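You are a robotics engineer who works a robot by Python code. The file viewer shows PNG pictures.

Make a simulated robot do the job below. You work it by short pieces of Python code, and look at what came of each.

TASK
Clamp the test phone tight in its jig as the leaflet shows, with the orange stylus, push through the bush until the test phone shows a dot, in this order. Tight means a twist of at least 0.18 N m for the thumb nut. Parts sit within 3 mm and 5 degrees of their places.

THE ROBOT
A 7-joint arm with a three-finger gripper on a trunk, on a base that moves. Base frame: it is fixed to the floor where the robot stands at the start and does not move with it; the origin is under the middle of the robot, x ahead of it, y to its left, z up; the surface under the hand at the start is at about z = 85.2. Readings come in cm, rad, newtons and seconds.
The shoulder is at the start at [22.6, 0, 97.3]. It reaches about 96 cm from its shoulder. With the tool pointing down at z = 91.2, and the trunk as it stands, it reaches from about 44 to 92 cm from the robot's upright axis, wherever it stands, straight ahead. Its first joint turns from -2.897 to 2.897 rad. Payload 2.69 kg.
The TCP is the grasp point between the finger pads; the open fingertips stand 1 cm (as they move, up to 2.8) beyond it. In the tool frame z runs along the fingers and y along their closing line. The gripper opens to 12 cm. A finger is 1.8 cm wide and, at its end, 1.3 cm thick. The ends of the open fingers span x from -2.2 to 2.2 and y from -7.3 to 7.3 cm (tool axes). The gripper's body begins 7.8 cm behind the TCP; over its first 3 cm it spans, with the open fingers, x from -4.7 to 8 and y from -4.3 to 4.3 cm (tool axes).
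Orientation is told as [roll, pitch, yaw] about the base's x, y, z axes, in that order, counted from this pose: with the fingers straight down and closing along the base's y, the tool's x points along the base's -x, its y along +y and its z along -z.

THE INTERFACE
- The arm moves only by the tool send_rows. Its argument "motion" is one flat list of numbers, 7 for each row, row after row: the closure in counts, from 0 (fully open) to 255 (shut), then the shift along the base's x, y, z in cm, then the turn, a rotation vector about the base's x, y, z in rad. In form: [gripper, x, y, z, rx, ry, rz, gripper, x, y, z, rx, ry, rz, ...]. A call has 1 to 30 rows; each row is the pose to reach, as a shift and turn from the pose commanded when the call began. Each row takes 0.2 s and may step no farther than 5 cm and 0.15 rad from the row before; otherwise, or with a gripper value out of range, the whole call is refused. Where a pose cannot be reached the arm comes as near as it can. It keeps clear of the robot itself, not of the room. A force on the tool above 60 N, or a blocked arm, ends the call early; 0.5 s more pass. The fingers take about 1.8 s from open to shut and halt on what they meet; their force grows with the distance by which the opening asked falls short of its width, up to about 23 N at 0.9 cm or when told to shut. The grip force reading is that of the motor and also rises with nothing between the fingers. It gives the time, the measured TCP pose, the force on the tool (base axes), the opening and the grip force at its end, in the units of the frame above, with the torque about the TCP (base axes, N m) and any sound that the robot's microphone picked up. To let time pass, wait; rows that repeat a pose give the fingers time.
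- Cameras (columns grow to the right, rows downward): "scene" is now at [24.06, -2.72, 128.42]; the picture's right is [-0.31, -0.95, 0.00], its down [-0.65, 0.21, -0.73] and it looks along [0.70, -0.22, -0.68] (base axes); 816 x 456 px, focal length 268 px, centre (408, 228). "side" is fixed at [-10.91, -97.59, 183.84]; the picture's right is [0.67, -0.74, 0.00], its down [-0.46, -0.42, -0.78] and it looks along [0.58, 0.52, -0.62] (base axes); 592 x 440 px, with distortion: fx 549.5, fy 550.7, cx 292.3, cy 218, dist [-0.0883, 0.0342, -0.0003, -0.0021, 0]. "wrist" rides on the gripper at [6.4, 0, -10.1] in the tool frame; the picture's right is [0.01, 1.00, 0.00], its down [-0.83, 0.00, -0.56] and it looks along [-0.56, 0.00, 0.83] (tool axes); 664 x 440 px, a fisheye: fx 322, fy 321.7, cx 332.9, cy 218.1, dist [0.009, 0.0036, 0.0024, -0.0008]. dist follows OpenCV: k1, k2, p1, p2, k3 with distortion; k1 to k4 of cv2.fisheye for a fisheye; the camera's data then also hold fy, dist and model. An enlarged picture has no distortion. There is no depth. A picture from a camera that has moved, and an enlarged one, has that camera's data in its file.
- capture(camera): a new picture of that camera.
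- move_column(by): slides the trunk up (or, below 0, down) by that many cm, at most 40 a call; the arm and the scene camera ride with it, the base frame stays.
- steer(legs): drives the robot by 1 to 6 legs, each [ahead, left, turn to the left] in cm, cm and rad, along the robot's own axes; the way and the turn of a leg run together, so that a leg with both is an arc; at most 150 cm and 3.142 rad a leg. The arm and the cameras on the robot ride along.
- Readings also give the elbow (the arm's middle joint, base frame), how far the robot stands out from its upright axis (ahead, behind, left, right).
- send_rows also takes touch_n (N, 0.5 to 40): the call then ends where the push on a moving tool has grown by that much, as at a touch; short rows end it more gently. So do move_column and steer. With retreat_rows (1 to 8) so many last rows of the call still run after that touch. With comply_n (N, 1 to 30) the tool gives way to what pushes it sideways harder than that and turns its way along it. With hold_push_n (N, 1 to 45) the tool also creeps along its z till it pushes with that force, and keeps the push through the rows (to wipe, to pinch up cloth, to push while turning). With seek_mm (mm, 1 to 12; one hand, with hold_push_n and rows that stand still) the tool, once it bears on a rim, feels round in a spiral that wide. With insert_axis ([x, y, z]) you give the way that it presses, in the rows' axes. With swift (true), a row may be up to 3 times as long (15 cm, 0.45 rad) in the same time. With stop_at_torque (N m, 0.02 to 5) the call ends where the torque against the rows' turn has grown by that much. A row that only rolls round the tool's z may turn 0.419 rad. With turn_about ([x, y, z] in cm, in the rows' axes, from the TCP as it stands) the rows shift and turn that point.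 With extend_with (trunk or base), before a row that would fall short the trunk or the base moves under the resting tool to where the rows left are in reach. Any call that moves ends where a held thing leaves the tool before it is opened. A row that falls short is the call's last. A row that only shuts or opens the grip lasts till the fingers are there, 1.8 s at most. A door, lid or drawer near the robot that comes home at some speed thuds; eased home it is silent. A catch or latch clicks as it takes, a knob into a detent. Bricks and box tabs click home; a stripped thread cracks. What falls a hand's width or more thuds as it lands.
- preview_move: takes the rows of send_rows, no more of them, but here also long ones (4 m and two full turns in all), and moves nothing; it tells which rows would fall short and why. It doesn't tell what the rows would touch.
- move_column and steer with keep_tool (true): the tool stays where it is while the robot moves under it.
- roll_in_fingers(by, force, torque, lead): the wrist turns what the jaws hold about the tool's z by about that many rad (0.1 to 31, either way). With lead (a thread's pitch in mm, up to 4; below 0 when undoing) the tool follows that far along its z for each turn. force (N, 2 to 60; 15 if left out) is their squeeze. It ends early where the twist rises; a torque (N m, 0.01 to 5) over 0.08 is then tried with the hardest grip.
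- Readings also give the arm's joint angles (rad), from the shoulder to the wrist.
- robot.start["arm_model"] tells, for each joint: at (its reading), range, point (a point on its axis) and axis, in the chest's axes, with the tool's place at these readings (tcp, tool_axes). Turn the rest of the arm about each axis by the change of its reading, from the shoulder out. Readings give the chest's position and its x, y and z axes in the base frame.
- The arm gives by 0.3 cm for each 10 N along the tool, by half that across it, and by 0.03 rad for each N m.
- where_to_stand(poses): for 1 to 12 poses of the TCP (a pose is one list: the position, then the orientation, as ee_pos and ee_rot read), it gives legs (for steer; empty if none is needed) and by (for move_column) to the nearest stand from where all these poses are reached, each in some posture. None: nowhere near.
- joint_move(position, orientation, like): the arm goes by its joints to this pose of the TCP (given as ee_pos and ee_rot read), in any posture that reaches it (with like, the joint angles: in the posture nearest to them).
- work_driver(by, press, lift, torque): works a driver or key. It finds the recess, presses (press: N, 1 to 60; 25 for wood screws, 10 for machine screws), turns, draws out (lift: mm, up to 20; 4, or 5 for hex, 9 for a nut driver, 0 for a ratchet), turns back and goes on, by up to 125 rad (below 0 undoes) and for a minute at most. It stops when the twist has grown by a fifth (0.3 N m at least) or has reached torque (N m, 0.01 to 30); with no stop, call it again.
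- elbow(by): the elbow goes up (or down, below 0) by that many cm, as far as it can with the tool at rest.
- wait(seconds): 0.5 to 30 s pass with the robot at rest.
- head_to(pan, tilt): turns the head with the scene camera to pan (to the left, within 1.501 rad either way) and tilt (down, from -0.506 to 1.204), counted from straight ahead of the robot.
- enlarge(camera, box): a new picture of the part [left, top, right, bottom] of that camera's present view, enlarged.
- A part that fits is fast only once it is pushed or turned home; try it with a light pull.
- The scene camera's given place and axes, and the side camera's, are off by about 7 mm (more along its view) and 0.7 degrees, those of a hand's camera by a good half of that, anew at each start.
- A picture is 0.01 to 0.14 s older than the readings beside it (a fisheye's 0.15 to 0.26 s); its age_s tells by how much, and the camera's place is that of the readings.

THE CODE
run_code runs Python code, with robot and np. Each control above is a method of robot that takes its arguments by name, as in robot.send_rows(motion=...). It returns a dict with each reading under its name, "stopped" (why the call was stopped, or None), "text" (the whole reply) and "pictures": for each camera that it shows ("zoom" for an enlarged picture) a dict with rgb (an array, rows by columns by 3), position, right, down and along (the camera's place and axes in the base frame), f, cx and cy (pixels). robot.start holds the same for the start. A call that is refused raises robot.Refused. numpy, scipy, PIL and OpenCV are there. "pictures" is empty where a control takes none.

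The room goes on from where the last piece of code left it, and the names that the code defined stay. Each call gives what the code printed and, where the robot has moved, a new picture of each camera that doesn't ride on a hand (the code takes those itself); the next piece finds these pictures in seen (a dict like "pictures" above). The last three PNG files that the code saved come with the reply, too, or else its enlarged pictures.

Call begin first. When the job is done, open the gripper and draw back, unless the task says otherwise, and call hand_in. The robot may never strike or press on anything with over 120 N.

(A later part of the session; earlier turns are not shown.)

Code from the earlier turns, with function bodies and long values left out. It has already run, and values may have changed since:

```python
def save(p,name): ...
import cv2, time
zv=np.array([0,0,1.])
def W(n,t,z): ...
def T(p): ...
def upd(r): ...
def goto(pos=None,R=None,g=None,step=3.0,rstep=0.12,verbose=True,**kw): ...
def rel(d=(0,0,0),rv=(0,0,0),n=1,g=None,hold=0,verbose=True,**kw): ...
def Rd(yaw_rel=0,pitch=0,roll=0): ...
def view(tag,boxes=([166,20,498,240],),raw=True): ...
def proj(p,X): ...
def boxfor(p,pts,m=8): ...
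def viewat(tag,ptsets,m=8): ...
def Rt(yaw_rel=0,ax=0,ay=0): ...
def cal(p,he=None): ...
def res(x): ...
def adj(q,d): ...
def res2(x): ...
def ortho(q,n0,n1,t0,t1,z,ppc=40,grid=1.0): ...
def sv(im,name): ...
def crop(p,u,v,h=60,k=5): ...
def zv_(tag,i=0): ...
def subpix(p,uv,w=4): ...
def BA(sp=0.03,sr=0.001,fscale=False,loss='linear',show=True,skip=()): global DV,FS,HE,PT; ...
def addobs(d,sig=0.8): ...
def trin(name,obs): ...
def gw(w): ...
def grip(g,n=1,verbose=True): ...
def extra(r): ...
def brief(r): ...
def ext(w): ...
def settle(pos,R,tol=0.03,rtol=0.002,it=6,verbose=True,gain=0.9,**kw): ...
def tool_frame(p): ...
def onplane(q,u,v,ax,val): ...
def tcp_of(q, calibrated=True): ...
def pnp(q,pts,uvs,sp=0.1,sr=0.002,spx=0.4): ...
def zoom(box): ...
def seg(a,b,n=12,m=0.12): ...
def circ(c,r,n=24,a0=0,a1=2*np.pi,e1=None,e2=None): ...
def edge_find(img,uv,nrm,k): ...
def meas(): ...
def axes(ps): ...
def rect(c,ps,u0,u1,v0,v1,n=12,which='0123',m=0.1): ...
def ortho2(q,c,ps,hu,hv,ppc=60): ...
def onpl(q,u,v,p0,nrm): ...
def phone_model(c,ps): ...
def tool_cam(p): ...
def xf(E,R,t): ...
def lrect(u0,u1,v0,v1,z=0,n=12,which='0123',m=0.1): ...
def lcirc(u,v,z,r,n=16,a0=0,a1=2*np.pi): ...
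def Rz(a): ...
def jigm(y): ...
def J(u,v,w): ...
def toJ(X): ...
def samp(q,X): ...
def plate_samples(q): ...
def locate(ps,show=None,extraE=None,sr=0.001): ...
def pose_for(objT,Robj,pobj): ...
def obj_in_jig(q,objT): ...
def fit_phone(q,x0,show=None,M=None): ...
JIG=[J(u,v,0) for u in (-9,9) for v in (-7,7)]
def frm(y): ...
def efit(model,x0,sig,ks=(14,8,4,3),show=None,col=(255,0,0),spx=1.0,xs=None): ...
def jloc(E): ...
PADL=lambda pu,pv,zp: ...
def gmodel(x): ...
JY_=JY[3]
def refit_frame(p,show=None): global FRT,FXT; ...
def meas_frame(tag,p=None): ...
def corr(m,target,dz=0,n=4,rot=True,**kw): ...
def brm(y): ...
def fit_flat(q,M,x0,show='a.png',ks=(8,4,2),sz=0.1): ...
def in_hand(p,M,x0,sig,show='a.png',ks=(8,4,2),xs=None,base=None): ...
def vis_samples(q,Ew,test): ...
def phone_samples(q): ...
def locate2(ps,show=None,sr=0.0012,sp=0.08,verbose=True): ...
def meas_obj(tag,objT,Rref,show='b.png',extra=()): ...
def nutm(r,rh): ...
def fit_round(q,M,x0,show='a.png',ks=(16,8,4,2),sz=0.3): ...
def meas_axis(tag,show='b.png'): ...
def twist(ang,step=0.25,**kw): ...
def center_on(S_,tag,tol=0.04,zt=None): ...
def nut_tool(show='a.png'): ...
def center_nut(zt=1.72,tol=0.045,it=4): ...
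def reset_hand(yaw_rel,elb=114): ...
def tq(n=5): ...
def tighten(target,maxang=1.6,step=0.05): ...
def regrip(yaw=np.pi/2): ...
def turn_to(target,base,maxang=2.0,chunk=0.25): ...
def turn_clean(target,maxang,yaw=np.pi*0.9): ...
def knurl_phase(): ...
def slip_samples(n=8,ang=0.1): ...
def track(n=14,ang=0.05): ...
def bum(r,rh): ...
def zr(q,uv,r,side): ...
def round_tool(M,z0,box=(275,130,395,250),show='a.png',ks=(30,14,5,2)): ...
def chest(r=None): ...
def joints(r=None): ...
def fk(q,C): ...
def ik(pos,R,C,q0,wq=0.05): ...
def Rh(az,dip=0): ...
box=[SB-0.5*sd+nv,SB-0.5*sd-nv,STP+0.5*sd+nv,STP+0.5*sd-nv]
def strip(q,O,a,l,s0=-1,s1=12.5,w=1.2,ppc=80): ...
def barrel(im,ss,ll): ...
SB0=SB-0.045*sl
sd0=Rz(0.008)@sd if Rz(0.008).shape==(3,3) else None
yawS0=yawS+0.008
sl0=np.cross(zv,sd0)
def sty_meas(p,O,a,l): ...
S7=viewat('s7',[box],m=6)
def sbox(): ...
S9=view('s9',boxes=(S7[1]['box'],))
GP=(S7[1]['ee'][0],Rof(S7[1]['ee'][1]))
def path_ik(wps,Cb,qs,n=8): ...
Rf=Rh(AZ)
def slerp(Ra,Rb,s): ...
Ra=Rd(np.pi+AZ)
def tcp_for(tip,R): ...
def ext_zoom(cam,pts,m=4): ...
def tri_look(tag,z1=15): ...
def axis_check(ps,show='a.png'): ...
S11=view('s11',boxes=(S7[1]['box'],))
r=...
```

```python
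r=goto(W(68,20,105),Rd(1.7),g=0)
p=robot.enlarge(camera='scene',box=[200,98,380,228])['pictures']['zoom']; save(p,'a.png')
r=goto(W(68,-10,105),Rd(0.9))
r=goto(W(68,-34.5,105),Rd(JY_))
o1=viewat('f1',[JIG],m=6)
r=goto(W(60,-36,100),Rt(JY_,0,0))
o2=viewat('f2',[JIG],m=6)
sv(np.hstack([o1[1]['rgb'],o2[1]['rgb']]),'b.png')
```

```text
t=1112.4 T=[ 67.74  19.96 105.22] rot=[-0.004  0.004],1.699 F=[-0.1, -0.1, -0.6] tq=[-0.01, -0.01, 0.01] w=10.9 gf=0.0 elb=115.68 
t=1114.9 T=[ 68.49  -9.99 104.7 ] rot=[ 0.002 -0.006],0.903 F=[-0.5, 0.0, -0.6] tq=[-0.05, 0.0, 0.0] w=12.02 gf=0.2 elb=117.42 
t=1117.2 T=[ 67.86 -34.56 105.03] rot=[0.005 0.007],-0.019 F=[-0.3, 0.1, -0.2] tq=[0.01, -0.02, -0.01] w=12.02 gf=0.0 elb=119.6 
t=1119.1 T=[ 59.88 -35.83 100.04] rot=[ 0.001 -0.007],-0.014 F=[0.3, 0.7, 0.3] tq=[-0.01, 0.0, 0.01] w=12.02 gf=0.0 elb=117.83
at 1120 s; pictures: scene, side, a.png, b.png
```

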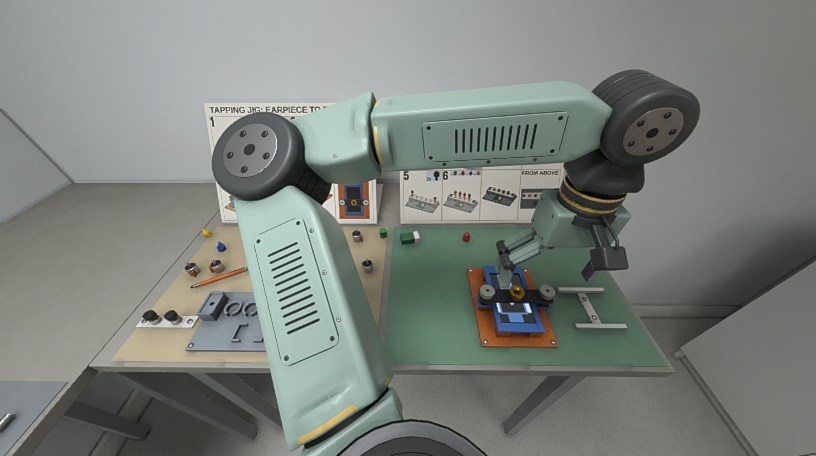

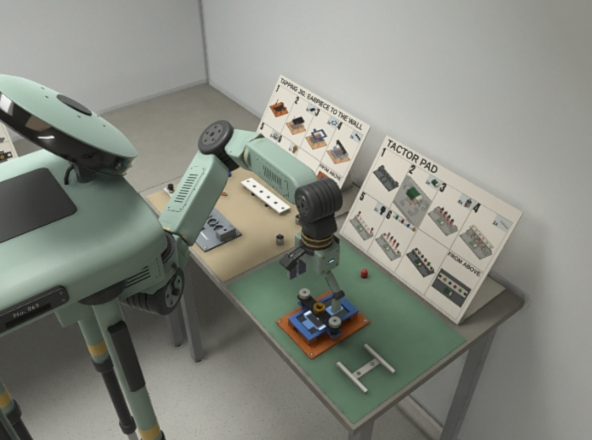

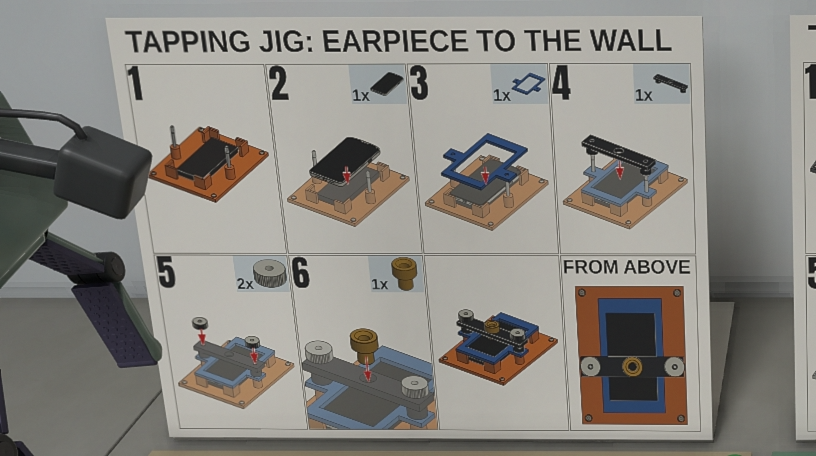

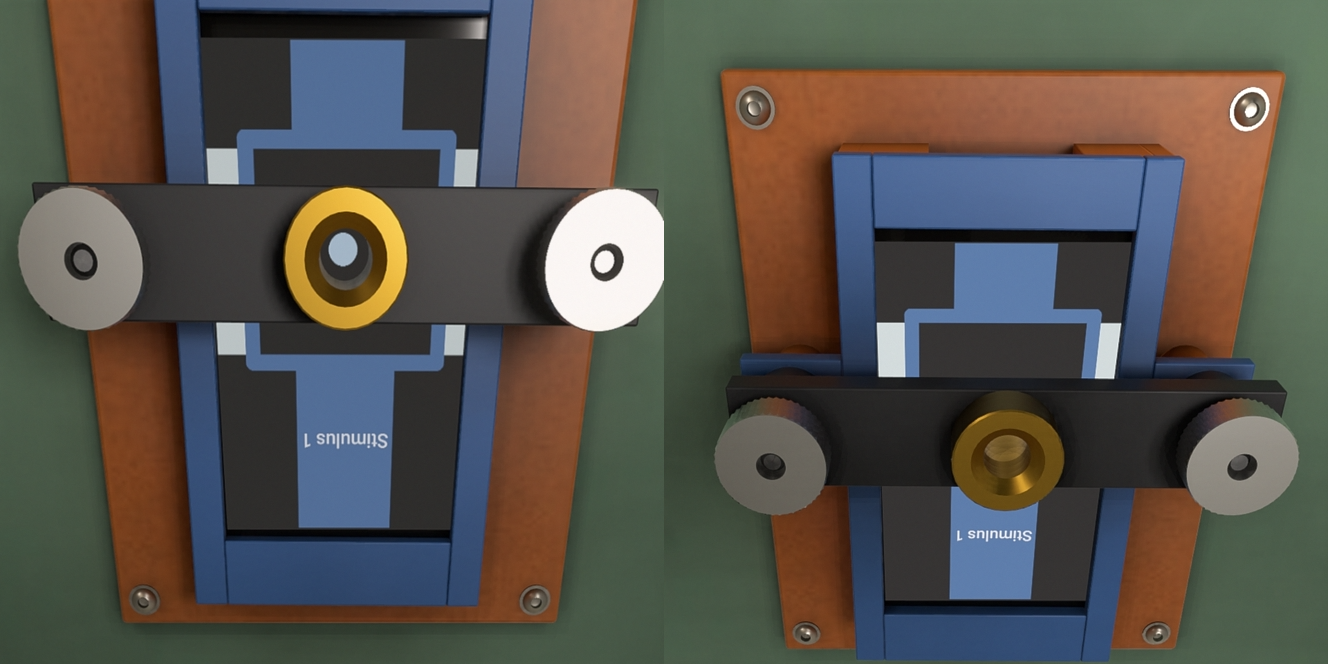

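```python
r=goto(W(62,-34,107),Rd(0.2))
r=goto(W(66,-10,107),Rd(0.8))
r=goto(W(56,25,107),Rd(1.4))
r=upd(robot.wait(seconds=2)); print(brief(r))
now=robot.capture(camera='side')['pictures']['side']['rgb']; st=robot.start['pictures']['side']['rgb']
cr=lambda im: cv2.resize(im[140:430,130:530],None,fx=1.7,fy=1.7,interpolation=cv2.INTER_CUBIC)
sv(np.hstack([cr(st),cr(now)]),'a.png')
p=robot.enlarge(camera='side',box=[285,288,360,344])['pictures']['zoom']; save(p,'b.png')
```

```text
t=1121.0 T=[ 62.15 -34.12 106.9 ] rot=[-0.004  0.   ],0.202 F=[0.6, 0.2, -0.6] tq=[-0.01, 0.01, 0.0] w=12.02 gf=0.1 elb=119.38 
t=1123.4 T=[ 65.84 -10.2  107.21] rot=[0.001 0.001],0.800 F=[0.1, -0.5, 0.6] tq=[-0.02, -0.04, 0.03] w=12.02 gf=0.1 elb=116.64 
t=1126.4 T=[ 56.    25.22 107.06] rot=[-0.001  0.003],1.398 F=[-0.4, -1.1, -0.8] tq=[0.0, 0.02, 0.03] w=12.02 gf=0.0 elb=115.31 
t=1128.4 T=[ 55.99  25.19 107.05] rot=[0.001 0.001],1.398 F=[-0.11, -0.09, 0.15] tq=[0.02, 0.03, -0.02] w=12.02 gf=0.0 elb=115.4
at 1128 s; pictures: scene, side, a.png, b.png
```

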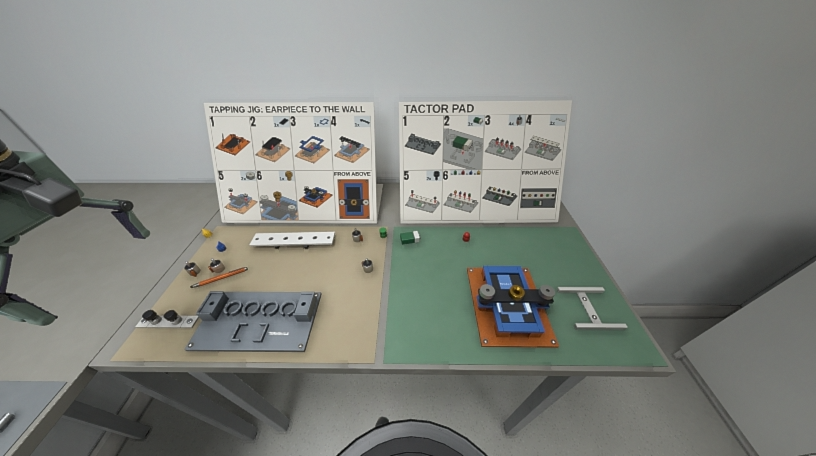

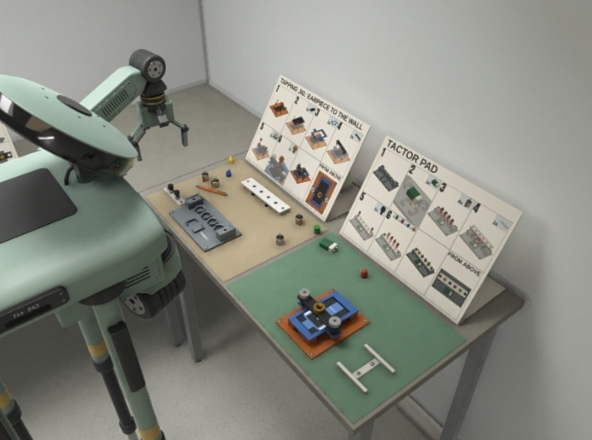

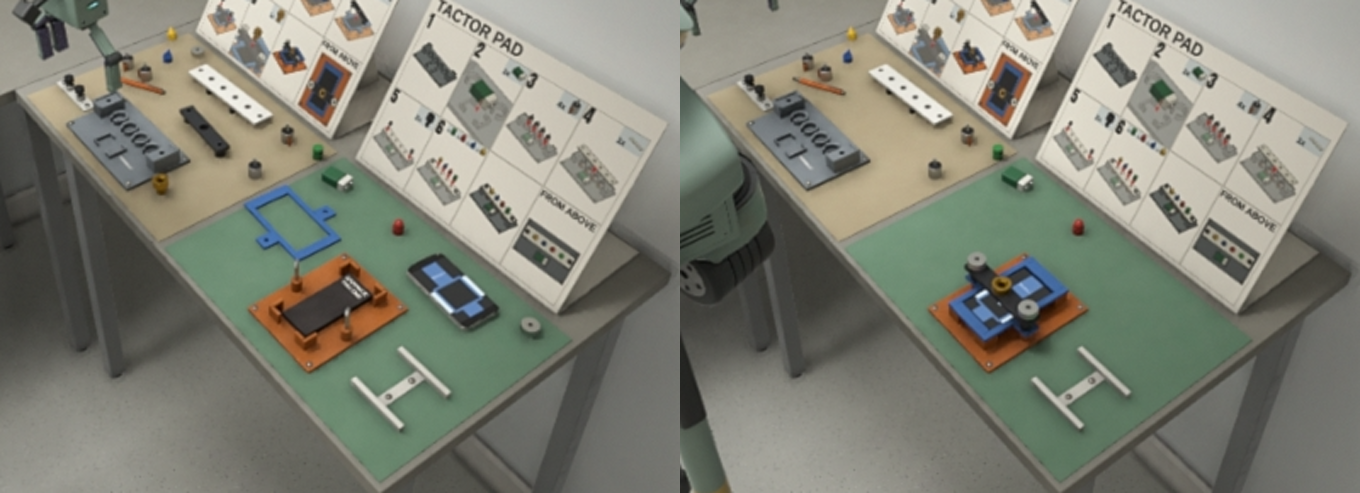

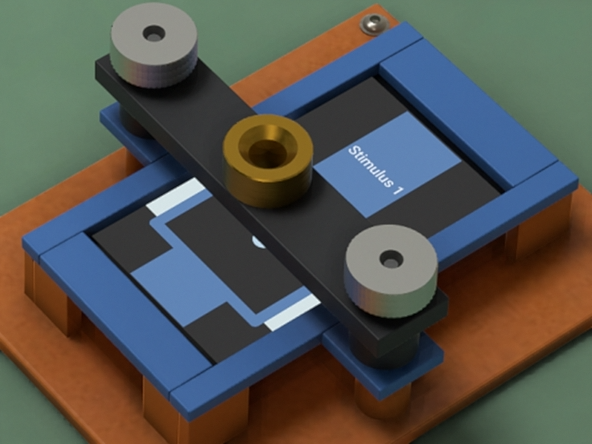

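Request:
hand_in()

```text
Handed in.
```

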